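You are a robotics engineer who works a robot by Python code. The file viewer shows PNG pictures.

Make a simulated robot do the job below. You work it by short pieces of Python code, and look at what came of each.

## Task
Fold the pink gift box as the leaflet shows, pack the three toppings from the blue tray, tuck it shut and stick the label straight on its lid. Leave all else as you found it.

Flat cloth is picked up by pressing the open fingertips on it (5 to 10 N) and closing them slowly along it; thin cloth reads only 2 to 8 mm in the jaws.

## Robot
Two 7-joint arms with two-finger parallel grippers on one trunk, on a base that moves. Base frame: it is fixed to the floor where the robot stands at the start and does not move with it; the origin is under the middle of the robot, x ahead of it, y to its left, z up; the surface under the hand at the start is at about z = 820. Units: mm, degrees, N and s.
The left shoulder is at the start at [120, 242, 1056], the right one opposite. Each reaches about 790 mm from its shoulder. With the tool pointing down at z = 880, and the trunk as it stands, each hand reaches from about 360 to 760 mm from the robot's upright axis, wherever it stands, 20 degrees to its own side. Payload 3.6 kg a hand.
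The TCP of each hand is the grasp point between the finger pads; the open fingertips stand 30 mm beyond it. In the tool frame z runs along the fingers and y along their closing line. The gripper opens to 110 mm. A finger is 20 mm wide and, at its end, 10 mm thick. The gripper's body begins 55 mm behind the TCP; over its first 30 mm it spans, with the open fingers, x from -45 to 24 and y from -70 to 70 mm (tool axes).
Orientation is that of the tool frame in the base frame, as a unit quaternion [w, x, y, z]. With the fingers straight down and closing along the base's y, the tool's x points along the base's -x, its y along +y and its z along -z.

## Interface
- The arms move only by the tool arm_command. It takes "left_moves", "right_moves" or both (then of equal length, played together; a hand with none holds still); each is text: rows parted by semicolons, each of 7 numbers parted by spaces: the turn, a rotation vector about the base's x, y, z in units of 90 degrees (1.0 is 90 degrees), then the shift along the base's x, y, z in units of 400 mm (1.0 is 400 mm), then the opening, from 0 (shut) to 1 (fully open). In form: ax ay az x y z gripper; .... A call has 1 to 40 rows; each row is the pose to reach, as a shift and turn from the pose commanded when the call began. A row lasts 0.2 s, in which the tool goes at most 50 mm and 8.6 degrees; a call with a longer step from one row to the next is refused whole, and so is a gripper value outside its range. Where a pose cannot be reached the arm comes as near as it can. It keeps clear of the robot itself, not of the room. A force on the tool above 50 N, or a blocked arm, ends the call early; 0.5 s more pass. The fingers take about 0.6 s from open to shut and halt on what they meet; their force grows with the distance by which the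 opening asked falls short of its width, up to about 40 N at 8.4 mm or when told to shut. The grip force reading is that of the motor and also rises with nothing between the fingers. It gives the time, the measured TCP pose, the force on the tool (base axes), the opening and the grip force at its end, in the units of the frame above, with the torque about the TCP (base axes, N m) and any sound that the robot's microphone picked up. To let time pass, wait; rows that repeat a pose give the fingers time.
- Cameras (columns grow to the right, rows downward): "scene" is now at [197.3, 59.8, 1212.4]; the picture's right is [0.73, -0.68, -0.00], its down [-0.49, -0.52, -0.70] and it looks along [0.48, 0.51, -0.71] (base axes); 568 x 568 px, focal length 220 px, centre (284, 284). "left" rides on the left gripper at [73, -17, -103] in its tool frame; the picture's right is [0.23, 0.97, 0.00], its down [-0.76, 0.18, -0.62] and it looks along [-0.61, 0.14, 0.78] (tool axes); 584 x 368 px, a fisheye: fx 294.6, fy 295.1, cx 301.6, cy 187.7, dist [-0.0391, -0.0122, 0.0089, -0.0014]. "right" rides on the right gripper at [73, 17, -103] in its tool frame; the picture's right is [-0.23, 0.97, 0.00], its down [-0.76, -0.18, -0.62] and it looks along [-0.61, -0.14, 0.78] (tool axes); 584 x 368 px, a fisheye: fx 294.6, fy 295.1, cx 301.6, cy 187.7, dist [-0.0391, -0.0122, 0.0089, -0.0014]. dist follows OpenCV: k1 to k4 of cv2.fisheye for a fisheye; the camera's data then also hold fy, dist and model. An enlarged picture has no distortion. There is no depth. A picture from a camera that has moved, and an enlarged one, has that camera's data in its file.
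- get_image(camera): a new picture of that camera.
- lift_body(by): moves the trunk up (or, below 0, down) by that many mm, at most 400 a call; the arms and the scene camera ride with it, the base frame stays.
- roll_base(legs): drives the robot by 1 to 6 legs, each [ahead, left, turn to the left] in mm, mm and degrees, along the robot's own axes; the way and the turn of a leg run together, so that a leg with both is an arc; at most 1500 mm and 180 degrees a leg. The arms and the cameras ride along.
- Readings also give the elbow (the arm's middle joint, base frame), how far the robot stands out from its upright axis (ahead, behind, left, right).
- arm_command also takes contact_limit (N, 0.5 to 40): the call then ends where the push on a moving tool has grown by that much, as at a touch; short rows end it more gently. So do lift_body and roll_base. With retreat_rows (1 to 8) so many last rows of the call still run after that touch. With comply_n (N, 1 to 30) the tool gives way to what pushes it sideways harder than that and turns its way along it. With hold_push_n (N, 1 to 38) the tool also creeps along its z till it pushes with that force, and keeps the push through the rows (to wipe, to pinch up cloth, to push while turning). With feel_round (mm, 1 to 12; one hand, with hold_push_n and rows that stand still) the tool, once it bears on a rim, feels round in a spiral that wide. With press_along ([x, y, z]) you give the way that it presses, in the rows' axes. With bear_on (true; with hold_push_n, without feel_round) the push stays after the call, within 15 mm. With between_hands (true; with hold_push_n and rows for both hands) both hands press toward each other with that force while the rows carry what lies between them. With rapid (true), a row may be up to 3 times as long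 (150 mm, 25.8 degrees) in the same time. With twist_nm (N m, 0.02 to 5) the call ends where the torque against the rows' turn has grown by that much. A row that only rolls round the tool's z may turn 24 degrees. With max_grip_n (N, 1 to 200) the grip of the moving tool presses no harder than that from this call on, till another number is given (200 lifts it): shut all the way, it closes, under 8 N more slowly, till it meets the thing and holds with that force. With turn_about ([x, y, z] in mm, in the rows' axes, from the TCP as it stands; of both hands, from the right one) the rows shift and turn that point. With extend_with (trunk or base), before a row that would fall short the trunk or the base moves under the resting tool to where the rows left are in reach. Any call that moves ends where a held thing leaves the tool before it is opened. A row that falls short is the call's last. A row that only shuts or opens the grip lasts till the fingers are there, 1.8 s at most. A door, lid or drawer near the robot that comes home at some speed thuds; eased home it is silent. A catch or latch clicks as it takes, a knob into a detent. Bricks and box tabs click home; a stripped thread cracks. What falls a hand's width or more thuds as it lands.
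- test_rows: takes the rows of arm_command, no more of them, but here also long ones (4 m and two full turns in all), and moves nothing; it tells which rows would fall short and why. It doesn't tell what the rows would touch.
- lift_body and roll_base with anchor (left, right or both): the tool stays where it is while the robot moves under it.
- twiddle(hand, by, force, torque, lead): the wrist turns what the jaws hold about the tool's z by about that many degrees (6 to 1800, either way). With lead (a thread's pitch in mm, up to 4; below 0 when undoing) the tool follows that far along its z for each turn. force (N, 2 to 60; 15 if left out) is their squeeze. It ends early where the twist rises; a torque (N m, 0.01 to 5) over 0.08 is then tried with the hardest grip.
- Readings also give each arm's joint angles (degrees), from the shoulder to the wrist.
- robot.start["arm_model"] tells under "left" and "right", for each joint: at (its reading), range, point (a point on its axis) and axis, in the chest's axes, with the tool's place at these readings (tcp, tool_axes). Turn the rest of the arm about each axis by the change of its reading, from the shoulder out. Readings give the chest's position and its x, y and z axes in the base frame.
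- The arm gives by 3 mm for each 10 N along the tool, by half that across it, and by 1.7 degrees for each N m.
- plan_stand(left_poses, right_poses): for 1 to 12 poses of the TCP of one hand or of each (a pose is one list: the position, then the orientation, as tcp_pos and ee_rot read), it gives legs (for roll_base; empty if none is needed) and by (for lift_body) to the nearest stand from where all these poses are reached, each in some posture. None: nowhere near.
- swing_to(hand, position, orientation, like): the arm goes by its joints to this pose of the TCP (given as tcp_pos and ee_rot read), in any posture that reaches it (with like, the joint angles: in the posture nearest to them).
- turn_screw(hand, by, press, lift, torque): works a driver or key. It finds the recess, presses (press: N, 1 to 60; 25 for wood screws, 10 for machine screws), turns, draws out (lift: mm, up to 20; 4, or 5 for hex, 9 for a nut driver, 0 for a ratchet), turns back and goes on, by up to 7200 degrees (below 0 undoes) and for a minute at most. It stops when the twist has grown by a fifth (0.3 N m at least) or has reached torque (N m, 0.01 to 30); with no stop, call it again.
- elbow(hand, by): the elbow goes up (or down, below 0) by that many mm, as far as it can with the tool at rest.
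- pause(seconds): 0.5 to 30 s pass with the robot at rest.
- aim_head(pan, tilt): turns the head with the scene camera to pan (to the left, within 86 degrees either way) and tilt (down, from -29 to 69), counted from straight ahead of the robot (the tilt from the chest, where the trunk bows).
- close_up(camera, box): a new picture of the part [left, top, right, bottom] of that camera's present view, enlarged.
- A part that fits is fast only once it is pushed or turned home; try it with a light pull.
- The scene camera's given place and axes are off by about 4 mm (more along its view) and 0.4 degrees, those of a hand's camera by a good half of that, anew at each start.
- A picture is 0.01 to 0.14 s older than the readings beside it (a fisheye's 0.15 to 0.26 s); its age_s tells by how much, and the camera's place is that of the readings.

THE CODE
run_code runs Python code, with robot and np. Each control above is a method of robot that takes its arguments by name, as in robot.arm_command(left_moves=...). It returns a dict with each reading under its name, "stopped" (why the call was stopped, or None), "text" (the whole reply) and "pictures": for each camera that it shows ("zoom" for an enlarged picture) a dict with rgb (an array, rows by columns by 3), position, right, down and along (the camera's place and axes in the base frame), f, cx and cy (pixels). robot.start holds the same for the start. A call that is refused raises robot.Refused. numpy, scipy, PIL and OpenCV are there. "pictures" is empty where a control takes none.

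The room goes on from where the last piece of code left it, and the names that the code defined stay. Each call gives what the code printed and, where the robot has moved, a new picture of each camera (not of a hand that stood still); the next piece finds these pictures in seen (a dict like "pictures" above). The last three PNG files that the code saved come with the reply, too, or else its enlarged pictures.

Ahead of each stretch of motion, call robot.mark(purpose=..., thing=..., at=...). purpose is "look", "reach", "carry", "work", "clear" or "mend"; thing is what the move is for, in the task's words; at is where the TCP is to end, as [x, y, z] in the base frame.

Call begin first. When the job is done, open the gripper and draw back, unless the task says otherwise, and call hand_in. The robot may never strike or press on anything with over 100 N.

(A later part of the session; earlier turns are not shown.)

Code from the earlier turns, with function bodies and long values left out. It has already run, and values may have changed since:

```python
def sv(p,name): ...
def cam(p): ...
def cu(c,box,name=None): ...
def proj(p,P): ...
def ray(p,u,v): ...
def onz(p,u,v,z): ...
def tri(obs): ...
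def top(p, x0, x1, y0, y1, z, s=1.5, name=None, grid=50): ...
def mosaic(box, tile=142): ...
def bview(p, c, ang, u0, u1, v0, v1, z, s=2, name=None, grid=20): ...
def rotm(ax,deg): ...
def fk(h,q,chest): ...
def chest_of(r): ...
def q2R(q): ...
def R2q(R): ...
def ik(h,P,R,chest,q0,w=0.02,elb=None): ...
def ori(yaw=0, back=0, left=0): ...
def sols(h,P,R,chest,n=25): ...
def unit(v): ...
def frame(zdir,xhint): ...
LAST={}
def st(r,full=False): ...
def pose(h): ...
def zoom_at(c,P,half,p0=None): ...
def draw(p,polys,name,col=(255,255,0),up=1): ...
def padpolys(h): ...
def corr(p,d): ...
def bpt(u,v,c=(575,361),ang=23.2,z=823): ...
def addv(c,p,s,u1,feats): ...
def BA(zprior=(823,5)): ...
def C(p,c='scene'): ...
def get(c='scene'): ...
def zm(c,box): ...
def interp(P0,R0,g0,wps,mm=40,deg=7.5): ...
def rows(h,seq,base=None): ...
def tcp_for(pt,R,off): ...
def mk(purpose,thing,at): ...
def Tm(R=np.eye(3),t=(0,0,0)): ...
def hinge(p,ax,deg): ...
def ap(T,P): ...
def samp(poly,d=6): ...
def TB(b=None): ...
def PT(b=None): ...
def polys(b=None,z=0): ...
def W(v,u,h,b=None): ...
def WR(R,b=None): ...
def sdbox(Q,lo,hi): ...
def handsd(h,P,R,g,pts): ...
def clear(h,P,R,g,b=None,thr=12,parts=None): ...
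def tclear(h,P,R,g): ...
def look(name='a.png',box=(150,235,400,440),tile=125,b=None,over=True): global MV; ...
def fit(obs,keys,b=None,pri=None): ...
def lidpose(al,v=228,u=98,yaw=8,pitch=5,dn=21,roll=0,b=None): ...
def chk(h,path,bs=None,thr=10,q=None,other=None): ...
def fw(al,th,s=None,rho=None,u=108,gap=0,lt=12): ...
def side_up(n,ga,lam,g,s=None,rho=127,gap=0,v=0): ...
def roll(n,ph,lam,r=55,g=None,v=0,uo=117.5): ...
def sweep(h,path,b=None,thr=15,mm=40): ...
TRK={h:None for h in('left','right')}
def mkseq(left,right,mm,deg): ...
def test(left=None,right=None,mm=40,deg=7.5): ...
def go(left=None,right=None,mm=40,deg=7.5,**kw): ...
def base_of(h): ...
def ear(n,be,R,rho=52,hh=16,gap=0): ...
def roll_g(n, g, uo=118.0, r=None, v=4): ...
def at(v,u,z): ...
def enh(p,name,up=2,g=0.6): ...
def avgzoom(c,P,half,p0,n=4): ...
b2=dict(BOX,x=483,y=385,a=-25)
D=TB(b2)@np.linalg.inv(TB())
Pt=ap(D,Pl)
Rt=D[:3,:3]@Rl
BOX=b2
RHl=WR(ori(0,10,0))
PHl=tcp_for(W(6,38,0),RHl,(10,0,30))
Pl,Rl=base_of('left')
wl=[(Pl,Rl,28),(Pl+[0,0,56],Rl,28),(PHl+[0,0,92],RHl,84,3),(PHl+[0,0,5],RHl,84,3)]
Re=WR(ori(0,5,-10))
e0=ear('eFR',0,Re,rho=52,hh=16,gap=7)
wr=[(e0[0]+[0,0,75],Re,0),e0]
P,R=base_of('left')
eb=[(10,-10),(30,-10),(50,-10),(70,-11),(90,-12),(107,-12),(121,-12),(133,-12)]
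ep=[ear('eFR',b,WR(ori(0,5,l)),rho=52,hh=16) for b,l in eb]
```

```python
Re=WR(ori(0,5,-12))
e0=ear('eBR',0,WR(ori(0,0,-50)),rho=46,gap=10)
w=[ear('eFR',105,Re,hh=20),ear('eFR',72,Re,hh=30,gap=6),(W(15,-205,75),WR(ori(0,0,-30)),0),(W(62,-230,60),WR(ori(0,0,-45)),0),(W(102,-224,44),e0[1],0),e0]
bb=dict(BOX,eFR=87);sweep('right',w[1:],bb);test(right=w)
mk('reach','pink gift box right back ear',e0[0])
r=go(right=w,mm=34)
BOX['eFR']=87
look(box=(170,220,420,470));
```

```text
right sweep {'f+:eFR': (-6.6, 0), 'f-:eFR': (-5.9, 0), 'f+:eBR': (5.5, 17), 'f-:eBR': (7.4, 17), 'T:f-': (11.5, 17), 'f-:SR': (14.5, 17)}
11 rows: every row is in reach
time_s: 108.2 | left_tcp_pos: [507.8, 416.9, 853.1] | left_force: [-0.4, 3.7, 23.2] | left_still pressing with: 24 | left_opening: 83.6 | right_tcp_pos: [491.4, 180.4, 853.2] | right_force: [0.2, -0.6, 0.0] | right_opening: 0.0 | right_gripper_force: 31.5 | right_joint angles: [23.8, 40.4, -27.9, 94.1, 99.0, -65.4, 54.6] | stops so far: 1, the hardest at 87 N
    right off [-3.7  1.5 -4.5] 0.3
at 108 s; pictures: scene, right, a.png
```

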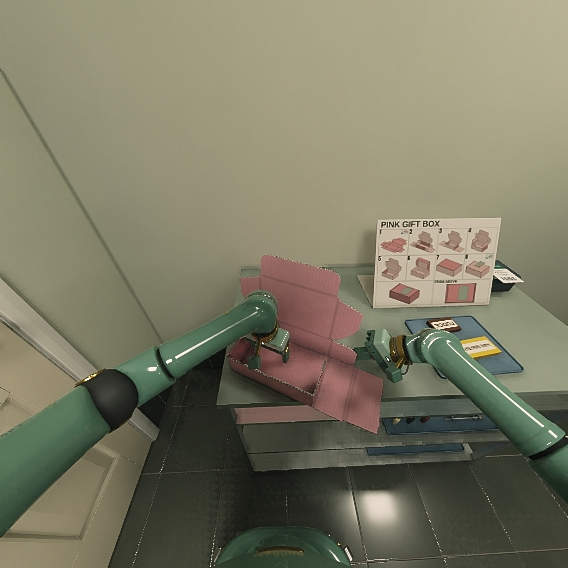

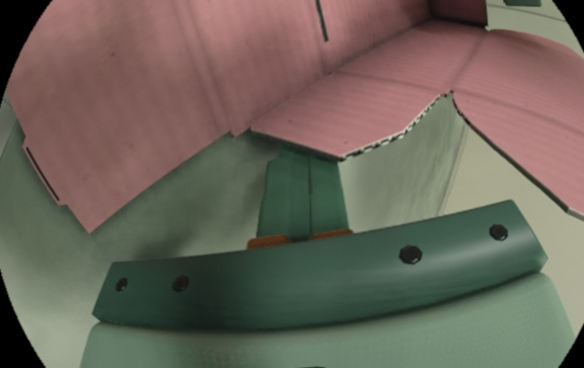

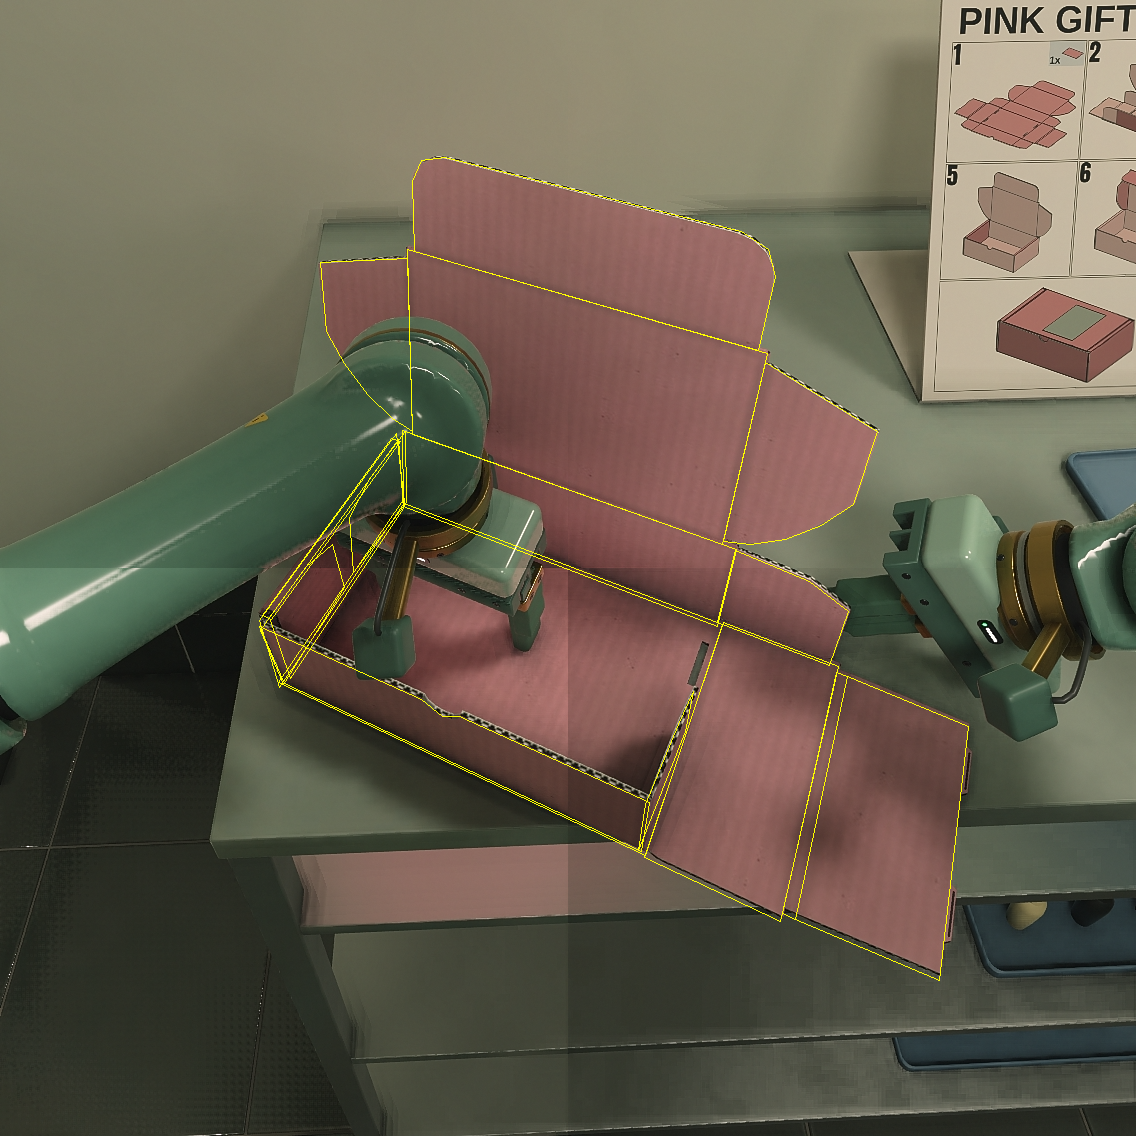

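```python
def refresh():
    r=robot.get_image(camera='scene')
    LAST.update({k:v for k,v in r.items() if k not in('pictures','text')});return r
r=refresh();print([k for k in r if 'tcp' in k],pose('right')[0],TRK['right'][0])
TRK['right']=((TRK['right'][0]+pose('right')[0])/2,TRK['right'][1])
eb=[(15,48,0),(40,45,2),(60,42,4),(80,38,6),(100,32,8),(117,28,8),(132,25,8)]
ep=[ear('eBR',b,WR(ori(0,bk,-l)),rho=46 if b<30 else 52,hh=18) for b,l,bk in eb]
chk('right',ep,[dict(eBR=b[0]) for b in eb],other=('left',*pose('left'),84),thr=8)
mk('work','pink gift box right back ear',ep[-1][0])
r=go(right=ep,mm=14,deg=4)
draw(get('left'),polys(dict(BOX,eBR=132)),'a.png',up=2)
```

```text
[] [491.4 180.4 853.2] [495.09988936 178.89455749 857.68362829]
0 {'eBR': 15} [476. 186. 860.] [ 23  42 -29 100  95 -66  61] 0 elb [151. -57. 994.] {'f+:eBR': 0.6, 'f-:eBR': 3.0} {'f-': 13.5} {}
1 {'eBR': 40} [454. 197. 862.] [ 20  44 -29 107  87 -66  70] 0 elb [137. -62. 994.] {'f+:eBR': 1.6, 'f-:eBR': 5.5} {'f-': 14.8} {}
2 {'eBR': 60} [444. 215. 863.] [ 19  42 -31 112  78 -69  79] 0 elb [137. -54. 987.] {'f+:eBR': 0.6, 'f-:eBR': 7.7} {'f-': 14.8} {}
3 {'eBR': 80} [441. 237. 864.] [ 21  38 -34 114  71 -76  89] 0 elb [148. -38. 978.] {'f+:eBR': 1.9} {'f-': 15.5} {}
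4 {'eBR': 100} [445. 259. 866.] [ 26  33 -39 114  66 -86  99] 0 elb [171. -14. 970.] {'f+:eBR': 0.3} {'f-': 16.1} {}
5 {'eBR': 117} [453. 273. 867.] [ 30  30 -42 112  67 -93 104] 0 elb [192.   4. 970.] {'f+:eBR': 0.9} {'f-': 15.0} {}
6 {'eBR': 132} [462. 283. 867.] [ 34  27 -44 109  68 -98 106] 0 elb [209.  19. 971.] {'f+:eBR': 0.2, 'f-:eBR': 6.6} {'f+': 19.9, 'f-': 17.4} {}
time_s: 111.3 | left_tcp_pos: [507.8, 416.9, 853.1] | left_force: [-0.5, 3.9, 22.5] | left_still pressing with: 24 | left_opening: 83.6 | right_tcp_pos: [462.5, 280.1, 866.7] | right_force: [0.0, -0.5, -0.6] | right_opening: 0.0 | right_gripper_force: 30.7 | right_joint angles: [35.1, 28.9, -46.0, 109.3, 68.1, -95.9, 107.1] | stops so far: 1, the hardest at 87 N
    right off [ 0.3 -3.2 -0.6] 0.2
at 112 s; pictures: scene, right, a.png
```

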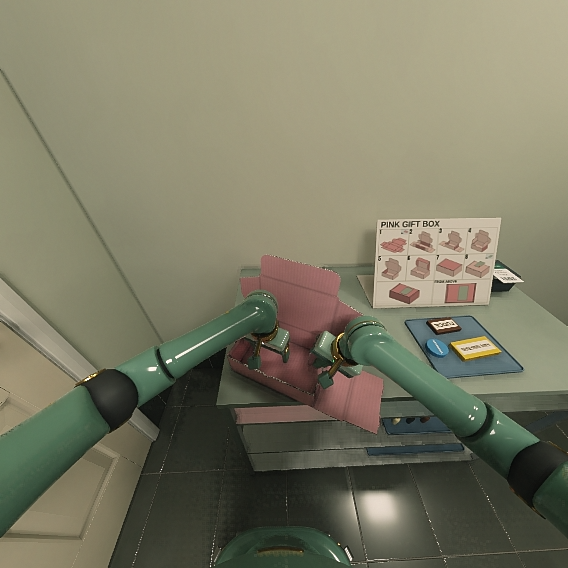

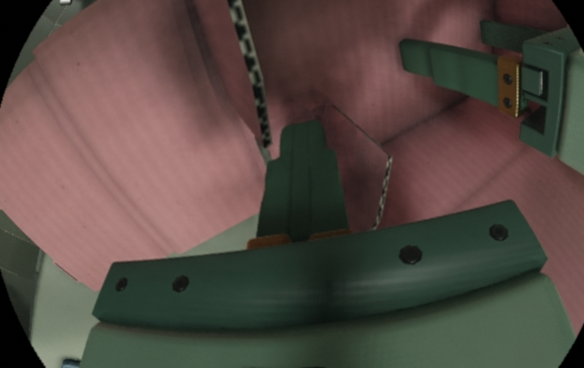

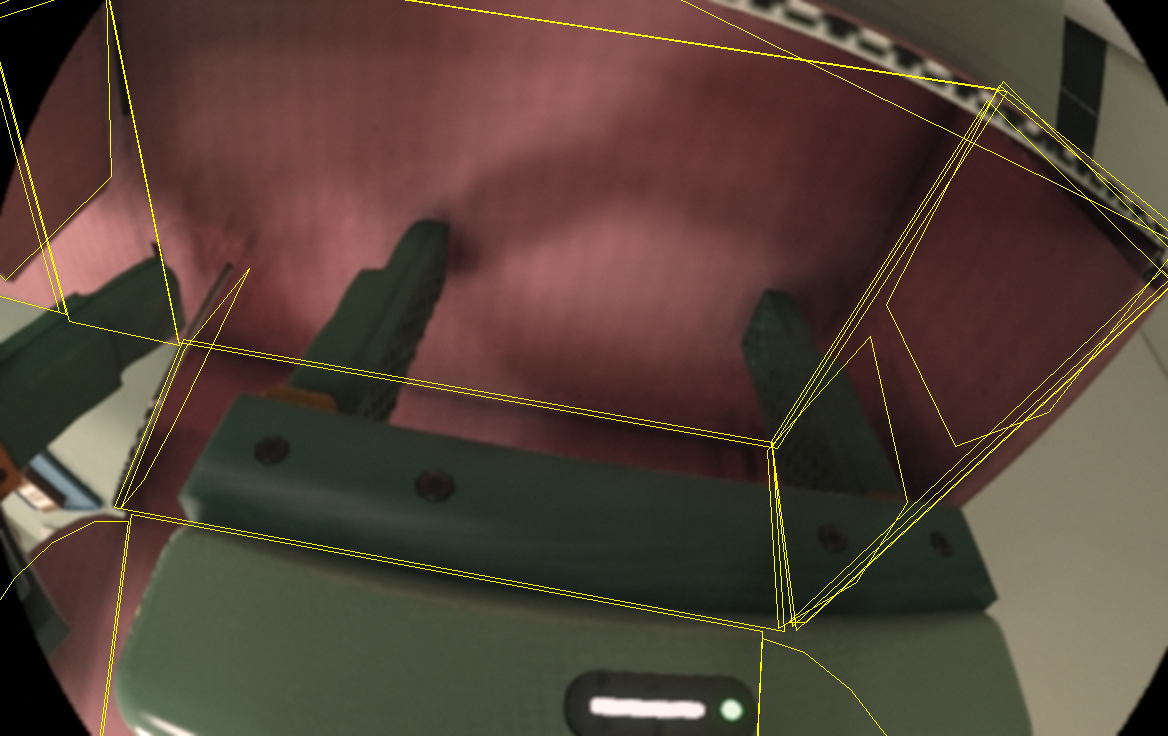

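```python
TRK['right']=((TRK['right'][0]+pose('right')[0])/2,TRK['right'][1])
s0=side_up('R',0,45,70,s=-14,gap=8,v=-12)
w=[ear('eBR',105,WR(ori(0,8,-28)),hh=20),ear('eBR',75,WR(ori(0,6,-32)),hh=24,gap=3),(W(10,-215,72),WR(ori(0,0,-40)),30),(s0[0]+[3,8,28],s0[1],70),s0]
sweep('right',w[1:]+[side_up('R',0,45,70,s=18,gap=2,v=-12)],dict(BOX,eBR=82));test(right=w)
mk('reach','pink gift box right side wall',s0[0])
r=go(right=w,mm=32)
BOX['eBR']=83
look(box=(170,220,420,470));
draw(get('right'),polys(),'b.png',up=2)
```

```text
right sweep {'f-:base': (13.8, 0), 'f+:eBR': (-8.4, 0), 'f-:eBR': (-6.2, 0), 'f-:SR': (13.8, 0), 'f-:IR': (7.9, 9), 'T:f-': (9.8, 9), 'f+:IR': (1.1, 17), 'T:f+': (12.2, 17)}
9 rows: every row is in reach
time_s: 114.3 | left_tcp_pos: [507.8, 416.9, 853.1] | left_force: [0.0, 3.8, 23.2] | left_still pressing with: 24 | left_opening: 83.6 | right_tcp_pos: [330.8, 88.1, 821.1] | right_force: [-0.5, -0.1, -0.2] | right_opening: 70.0 | right_gripper_force: 0.1 | right_joint angles: [-17.0, 63.0, -10.8, 112.5, 106.4, -46.9, 36.8] | stops so far: 1, the hardest at 87 N
    right off [-0.4  0.2  2.4] 0.2
at 114 s; pictures: scene, right, a.png, b.png
```

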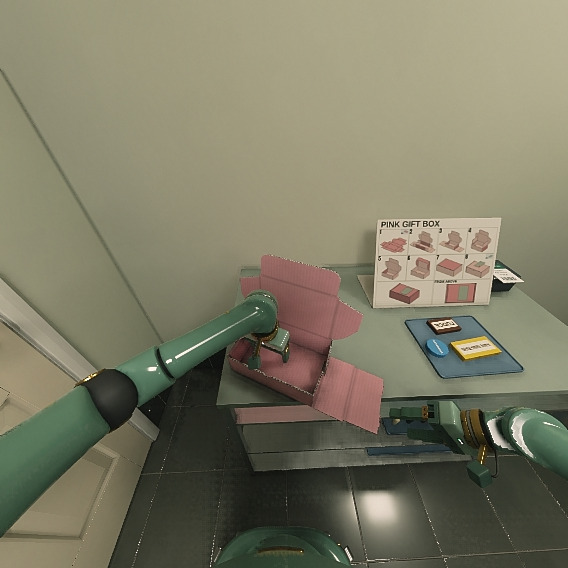

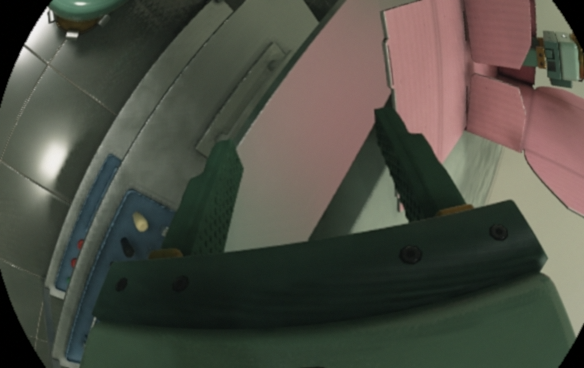

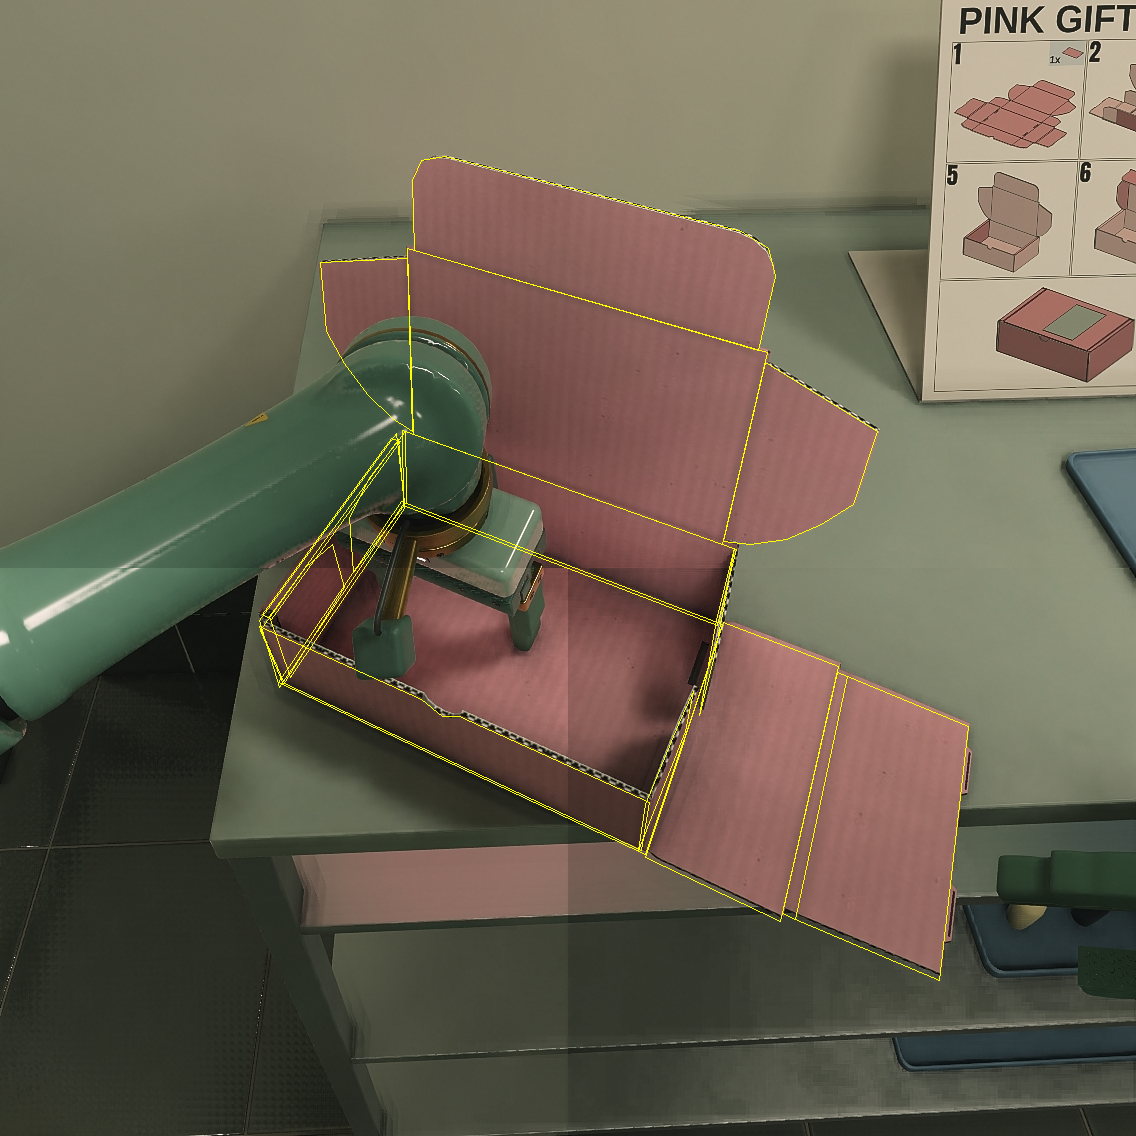

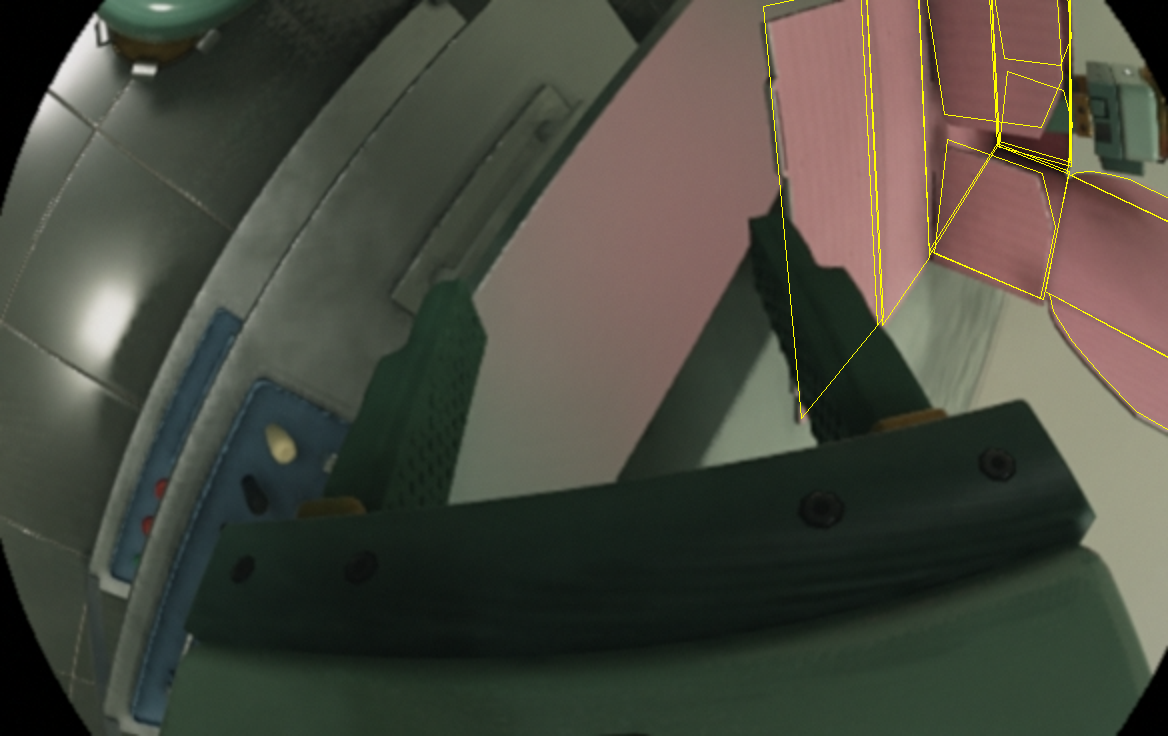

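```python
up=[(0,45,dict(s=19,gap=2,v=-12)),(12,45,dict(s=19,v=-12)),(28,45,dict(s=19,v=-10)),(44,44,dict(rho=128,v=-6)),(60,40,dict(rho=127,v=-3)),(75,35,dict(rho=127)),(90,30,dict(rho=127))]
sp=[side_up('R',ga,l,70,**k) for ga,l,k in up]
rp=[roll('R',ph,l,rr,70) for ph,l,rr in[(20,29,52),(40,28,53),(58,28,55)]]
print([tclear('right',*w) for w in sp]);t=test(right=sp+rp,mm=20)
if 'every' in t:
    mk('work','pink gift box right side wall',rp[-1][0])
    r=go(right=sp+rp,mm=20)
bb=dict(BOX,SR=90,TR=29,IR=29)
p=zm('scene',[270,310,370,410]);draw(p,polys(bb,z=-1.4),'a.png',up=2)
draw(get('right'),polys(bb),'b.png',up=2)
```

```text
[{'f+': 12.2}, {'f+': 12.1}, {'f-': 19.5}, {}, {}, {}, {}]
19 rows: every row is in reach
time_s: 118.6 | left_tcp_pos: [507.8, 416.8, 853.1] | left_force: [-0.4, 4.0, 22.9] | left_still pressing with: 24 | left_opening: 83.6 | right_tcp_pos: [431.9, 276.8, 934.7] | right_force: [-0.1, -2.0, 0.3] | right_opening: 69.8 | right_gripper_force: 0.1 | right_joint angles: [43.3, 37.2, -47.7, 118.8, 87.9, -99.0, 114.8] | stops so far: 1, the hardest at 87 N
    right off [-0.2  0.9  0.7] 0.0
at 119 s; pictures: scene, right, a.png, b.png
```

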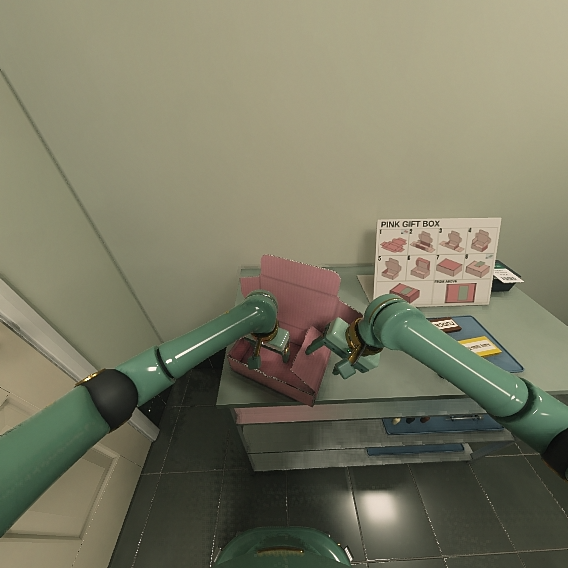

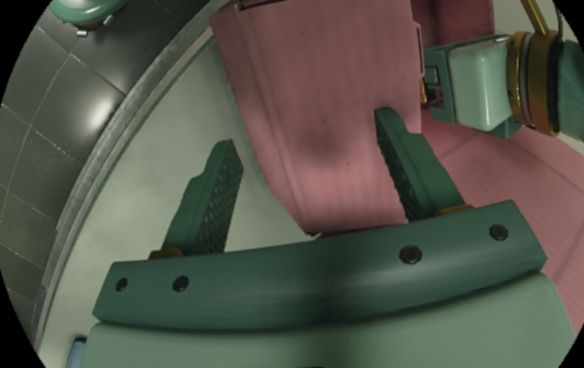

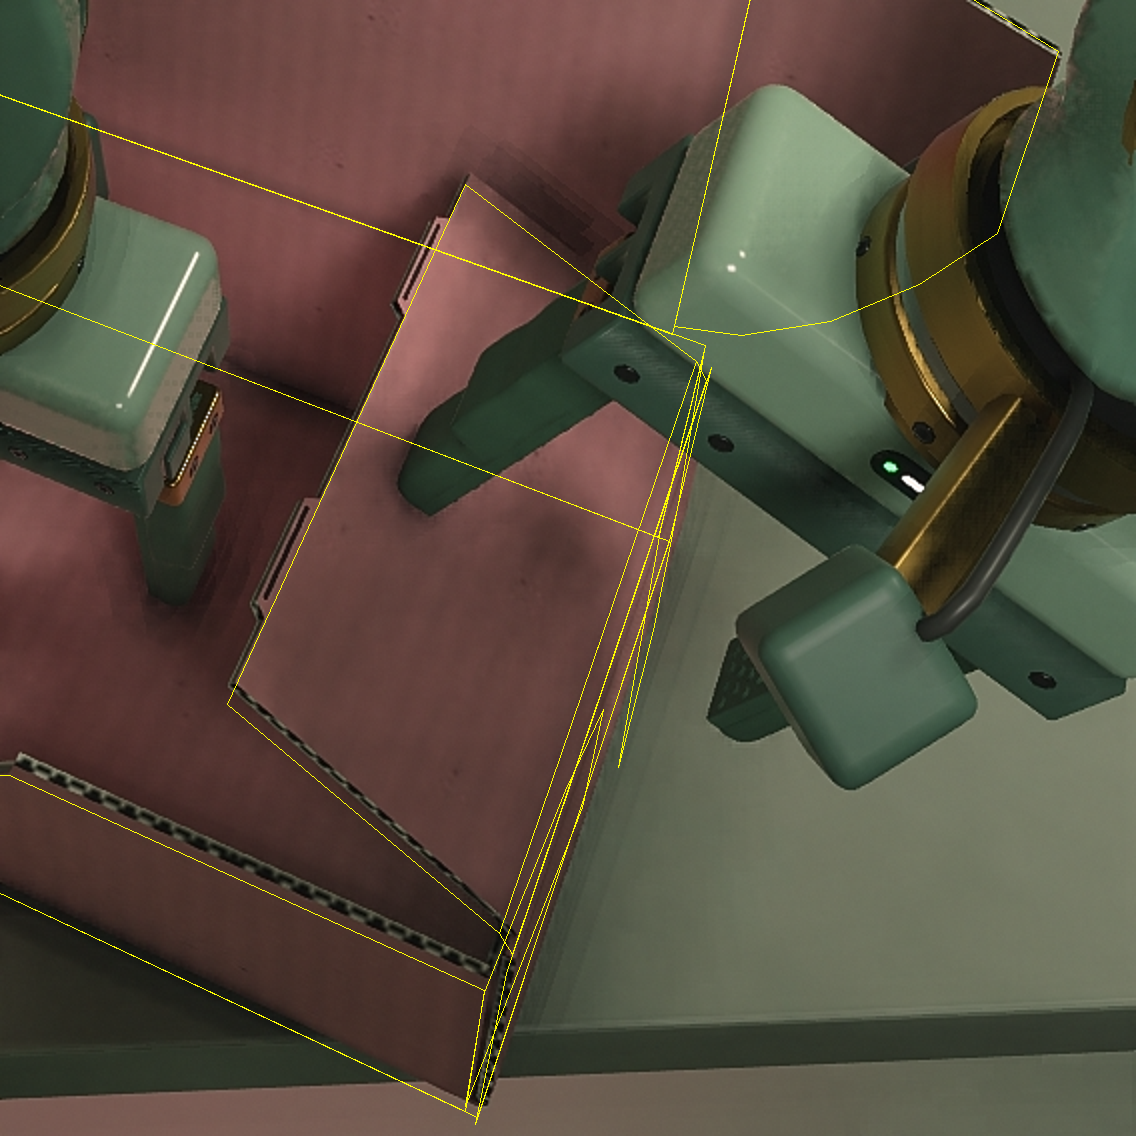

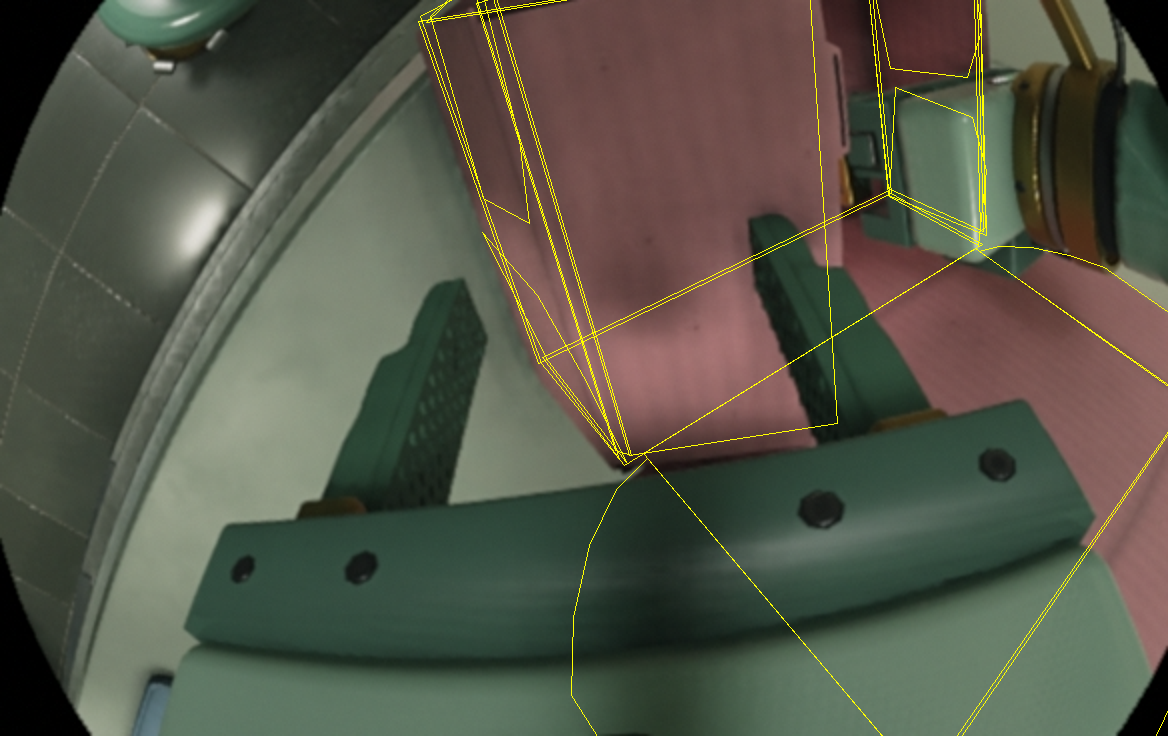

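```python
P,R=pose('left');mk('work','pink gift box',P)
r=go(left=[(P,R,84,3)],hold_push_n=5,press_along=[0,0,-1],bear_on=True)
def roll_g(n,g,uo=118.5,v=2):
    best=None
    for ph in np.arange(96,180.1,0.5):
        l=np.interp(ph,[90,105,120,135,150,165,180],[28,25,21,16,11,5,0]);rr=np.interp(ph,[120,150,175],[54,52,52])
        w=roll(n,ph,l,rr,v=v,uo=uo)
        if best is None or abs(w[2]-g)<abs(best[1][2]-g):best=(ph,w)
    return best
gs=list(np.arange(66.5,22,-3.4));ws=[roll_g('R',g) for g in gs];print([float(w[0]) for w in ws])
gl=[70]+gs
path=[roll('R',72,28,55,70,v=2),roll('R',88,28,55,70,v=2)]+[(w[1][0],w[1][1],gl[i]) for i,w in enumerate(ws)]+[(ws[-1][1][0],ws[-1][1][1],gs[-1])]
t=test(right=path)
mk('work','pink gift box right side wall',path[-1][0])
r=go(right=path,contact_limit=18)
bb=dict(BOX,SR=90,TR=82,IR=82)
p=zm('scene',[270,320,360,410]);sv(p,'a.png')
draw(get('left'),polys(bb),'b.png',up=2)
```

```text
time_s: 119.3 | left_tcp_pos: [507.9, 416.8, 853.3] | left_force: [1.4, 0.5, 4.9] | left_mean force: [1.12, 2.04, 11.08] | left_still pressing with: 5 | left_opening: 83.6 | left_gripper_force: 0.1 | left_joint angles: [55.4, 11.5, -62.7, 82.3, 76.9, -109.0, 67.3] | right_tcp_pos: [431.6, 277.2, 935.1] | right_force: [-0.3, 0.5, 1.3] | right_mean force: [-0.11, -0.9, 1.86] | right_opening: 70.0 | stops so far: 1, the hardest at 87 N
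    left off [0.1 0.  0.2] 0.3
[106.5, 114.5, 121.0, 126.0, 130.5, 135.0, 139.5, 143.5, 147.5, 152.0, 156.0, 160.0, 163.5, 167.5]
17 rows: every row is in reach
time_s: 124.9 | left_tcp_pos: [507.4, 416.4, 854.3] | left_force: [-0.6, -1.4, 5.0] | left_still pressing with: 5 | left_opening: 83.6 | right_tcp_pos: [440.4, 284.4, 873.0] | right_force: [2.1, 3.2, 1.7] | right_opening: 24.3 | right_gripper_force: 8.9 | right_joint angles: [53.5, 26.5, -63.4, 102.4, 93.3, -118.2, 127.9] | stops so far: 1, the hardest at 87 N
    right off [ 1.9 -0.5  1.1] 0.5
at 125 s; pictures: scene, right, a.png, b.png
```

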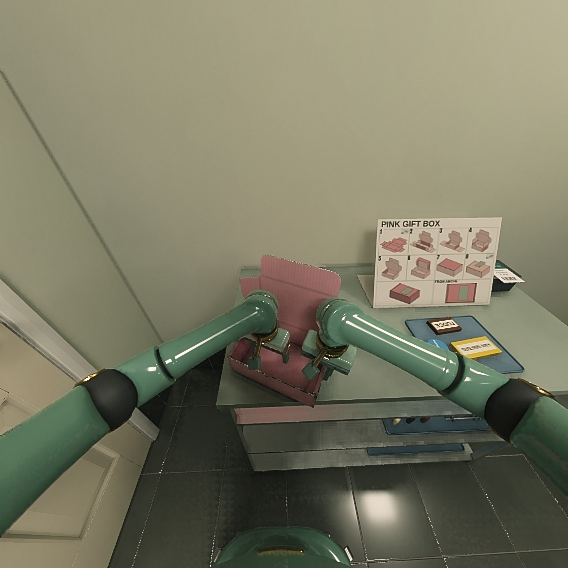

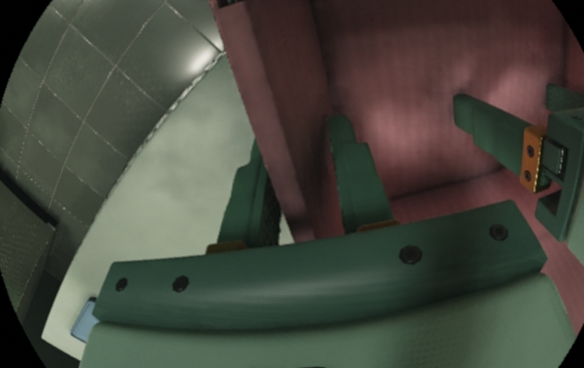

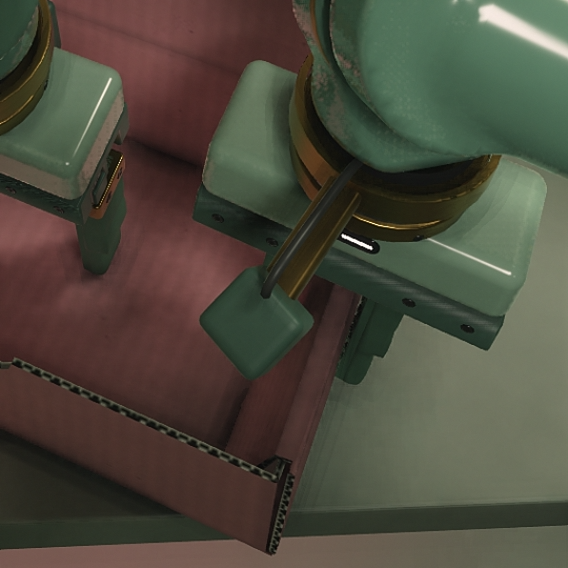

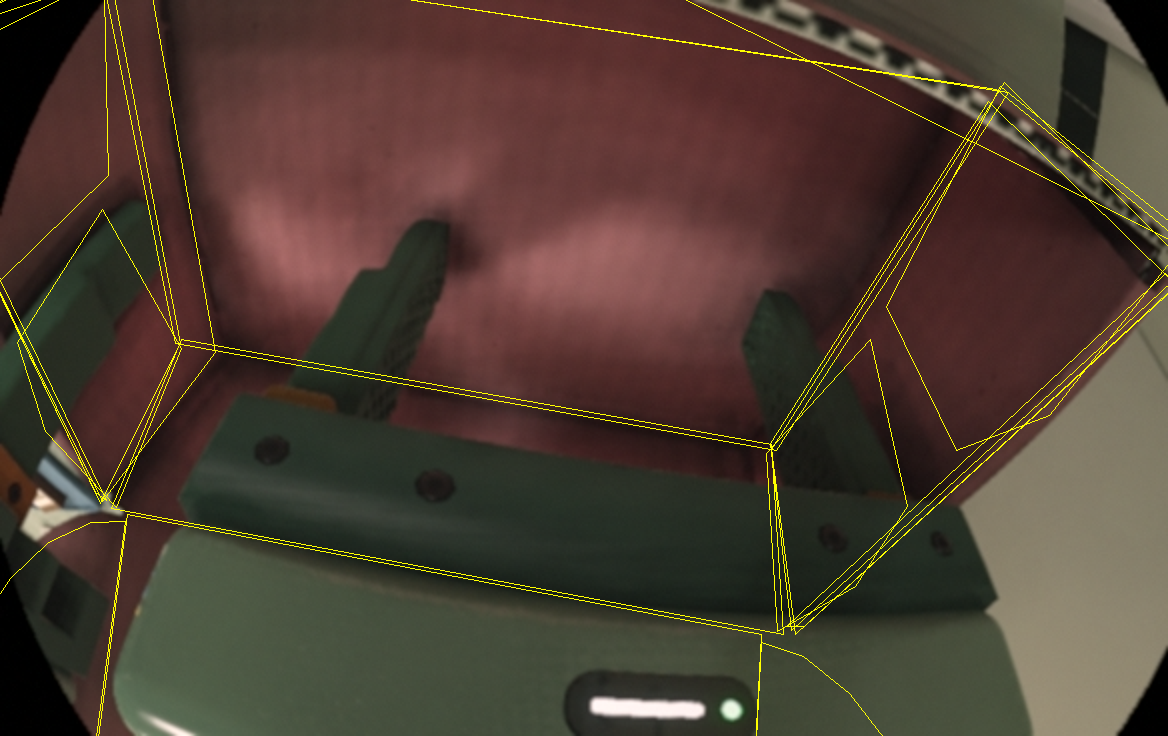

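```python
Rv=WR(ori(0,0,0));z1=873.0
path=[(at(1,-107.5,z1),WR(ori(0,0,-3)),19),(at(1,-109,z1),WR(ori(0,0,-2)),15),(at(1,-110.5,z1),WR(ori(0,0,-1)),11),(at(1,-112,z1),Rv,7),(at(1,-112.5,z1),Rv,3),(at(1,-112.5,z1),Rv,0)]
mk('work','pink gift box right side wall',path[-1][0])
r=go(right=path,contact_limit=20)
Lg=get('left');enh(avgzoom('left',W(39,-106,0),24,Lg),'a.png',up=1)
Rg=get('right');enh(avgzoom('right',W(-39,-106,0),45,Rg),'b.png',up=1)
```

```text
time_s: 131.3 | left_tcp_pos: [506.8, 417.0, 854.8] | left_force: [0.3, -0.1, 5.0] | left_still pressing with: 5 | left_opening: 83.6 | right_tcp_pos: [437.4, 281.1, 875.2] | right_force: [1.2, 0.8, 5.6] | right_opening: 8.9 | right_gripper_force: 18.6 | right_joint angles: [56.4, 25.5, -66.5, 100.9, 97.6, -122.9, 132.4] | stops so far: 1, the hardest at 87 N
    right off [ 1.  -1.5  2.2] 0.1
at 131 s; pictures: scene, right, a.png, b.png
```

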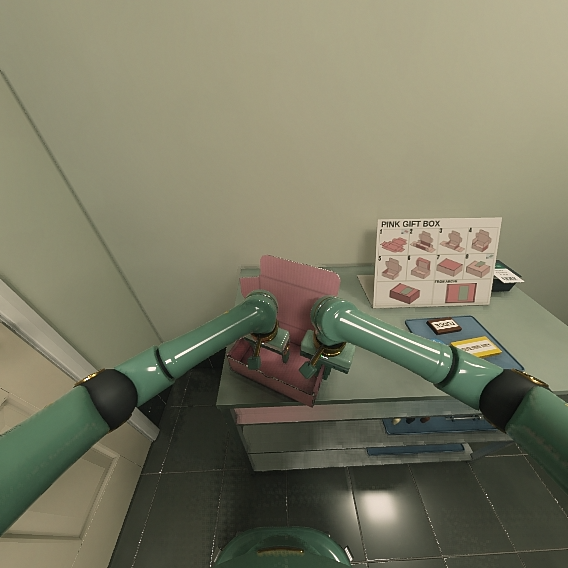

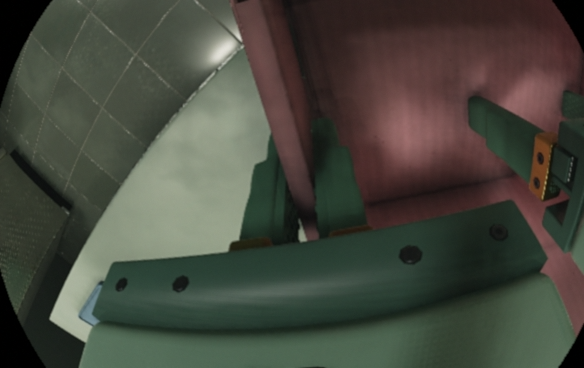

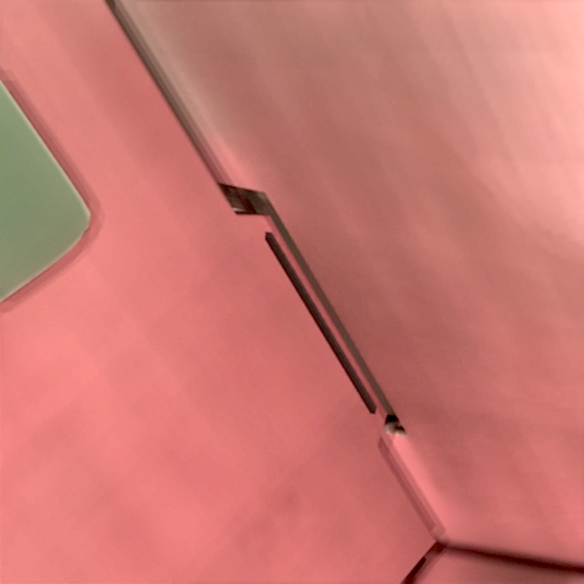

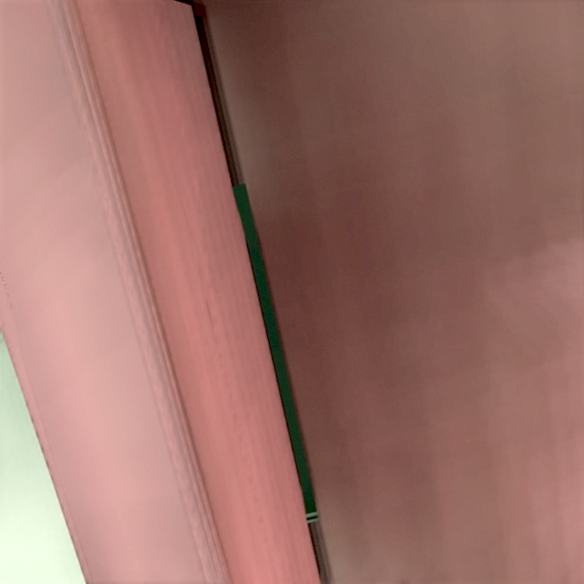

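```python
P,R=base_of('right')
mk('clear','pink gift box right side wall',P+[0,0,12])
r=go(right=[(P+[0,0,1.5],R,10.5,1),(P+[0,0,1.5],R,10.5,1),(P+[0,0,2],R,20,1),(P+[0,0,12],R,20,1)])
Lg=get('left');enh(avgzoom('left',W(39,-106,0),24,Lg),'a.png',up=1)
print(ap(np.linalg.inv(TB()),pose('right')[0]))
```

```text
time_s: 133.4 | left_tcp_pos: [506.8, 416.9, 854.8] | left_force: [-0.9, 0.3, 4.7] | left_still pressing with: 5 | left_opening: 83.6 | right_tcp_pos: [435.6, 283.2, 884.0] | right_force: [-0.2, 0.5, 0.5] | right_opening: 19.5 | right_gripper_force: 0.1 | right_joint angles: [57.2, 25.3, -66.2, 101.8, 99.6, -124.9, 134.5] | stops so far: 1, the hardest at 87 N
    right off [-0.8  0.6 -1. ] 0.2
[ 6.35499397e-02 -1.12294238e+02  6.16000000e+01]
at 133 s; pictures: scene, right, a.png
```

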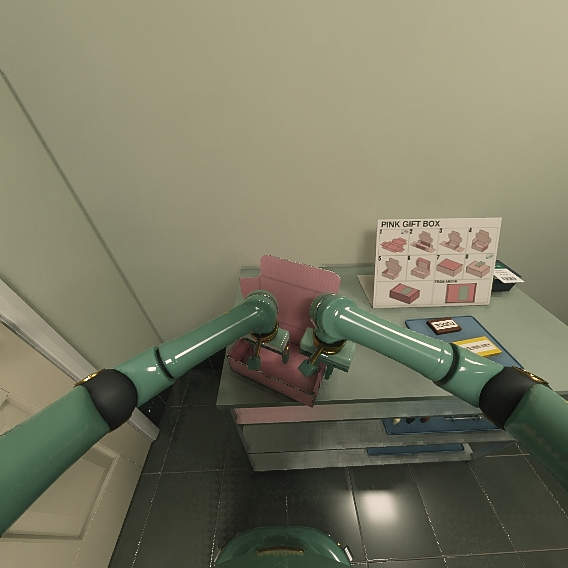

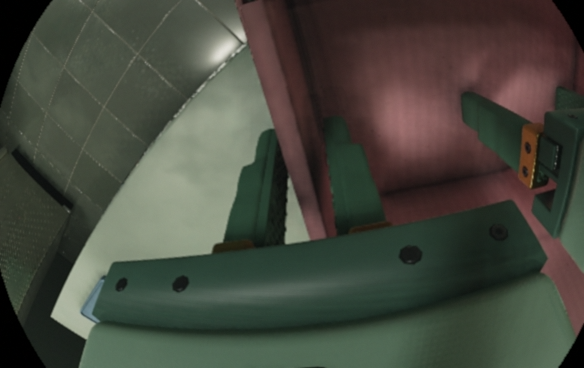

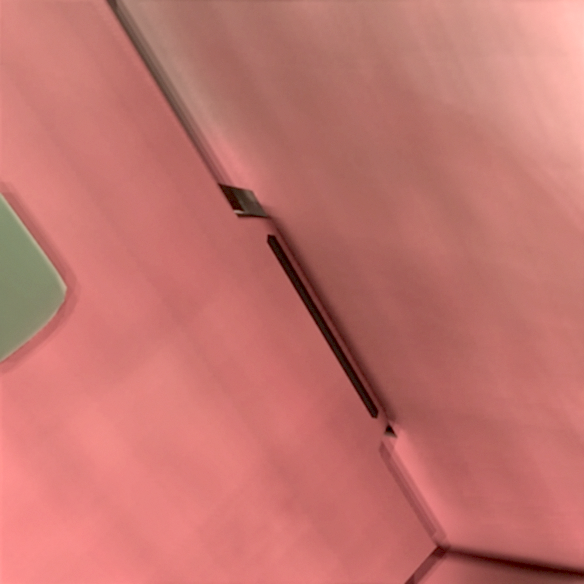

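```python
w=[(at(1,-112.5,932),Rv,20),(at(5,-103.5,934),Rv,0,3),(at(5,-103.5,929),Rv,0)]
t=test(right=w+[(at(5,-103.5,912),Rv,0)])
mk('reach','pink gift box right side wall',w[-1][0])
r=go(right=w)
P,R=base_of('right')
mk('work','pink gift box right side wall',P+[0,0,-6])
r=go(right=[(P+[0,0,-18],R,0,12)],contact_limit=28)
Lg=get('left');enh(avgzoom('left',W(39,-106,0),24,Lg),'a.png',up=1)
```

```text
7 rows: every row is in reach
time_s: 134.9 | left_tcp_pos: [506.8, 416.9, 854.8] | left_force: [-1.3, 1.0, 4.2] | left_still pressing with: 5 | left_opening: 83.6 | right_tcp_pos: [443.5, 288.3, 929.5] | right_force: [-0.2, -0.9, -0.1] | right_opening: 0.2 | right_gripper_force: 30.5 | right_joint angles: [63.9, 25.0, -66.9, 102.8, 109.0, -129.4, 139.7] | stops so far: 1, the hardest at 87 N
    right off [-0.3 -0.8  0.5] 0.3
time_s: 137.8 | left_tcp_pos: [506.4, 416.5, 854.8] | left_force: [-1.0, -1.2, 3.6] | left_still pressing with: 5 | left_opening: 83.6 | right_tcp_pos: [444.7, 289.9, 913.5] | right_force: [1.5, 4.3, 5.4] | right_opening: 0.2 | right_gripper_force: 31.4 | right_joint angles: [61.6, 24.5, -66.5, 101.5, 105.1, -127.4, 137.0] | stops so far: 1, the hardest at 87 N
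    right off [0.9 0.8 2.5] 0.3
at 138 s; pictures: scene, right, a.png
```

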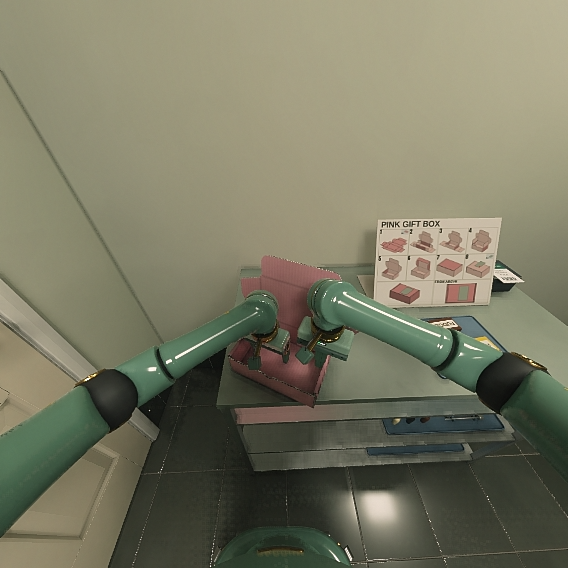

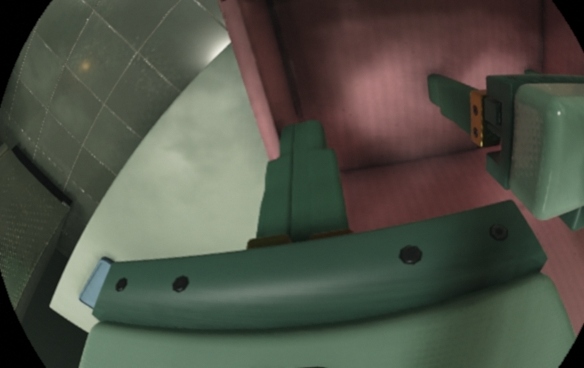

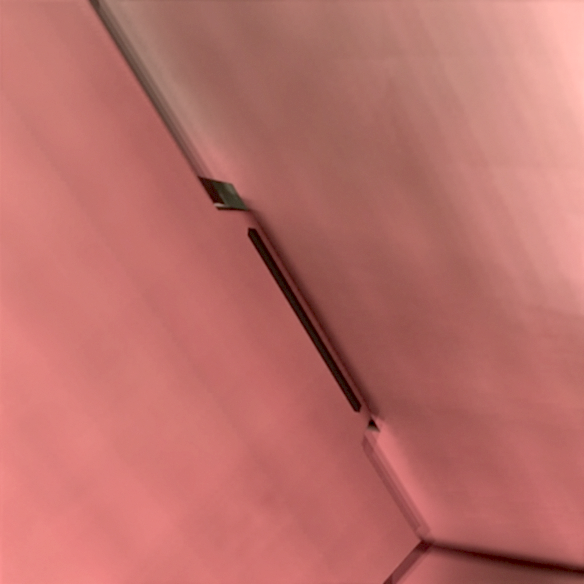

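```python
mk('mend','pink gift box right side wall',at(5,-104,934))
r=go(right=[(at(5,-99,914),Rv,0),(at(5,-101,932),Rv,0),(at(5,-105,934),Rv,0)])
Rg=get('right');bb=dict(BOX,SR=90,TR=90,IR=90,eFR=90,eBR=90)
p=C(zoom_at('right',W(-15,-108,72),70,Rg),'right');draw(p,polys(bb,z=-3),'a.png',up=2)
p=zm('scene',[290,360,340,410]);draw(p,polys(bb,z=-1.4),'b.png',up=2);pz=p
```

```text
time_s: 138.9 | left_tcp_pos: [506.4, 416.5, 854.7] | left_force: [-0.3, -1.3, 4.2] | left_still pressing with: 5 | left_opening: 83.6 | right_tcp_pos: [445.6, 287.6, 933.7] | right_force: [0.3, 0.5, -0.8] | right_opening: 0.2 | right_gripper_force: 31.0 | right_joint angles: [65.1, 25.5, -67.7, 103.2, 109.6, -128.8, 139.9] | stops so far: 1, the hardest at 87 N
    right off [ 2.4 -0.1 -0.3] 0.3
at 139 s; pictures: scene, right, a.png, b.png
```

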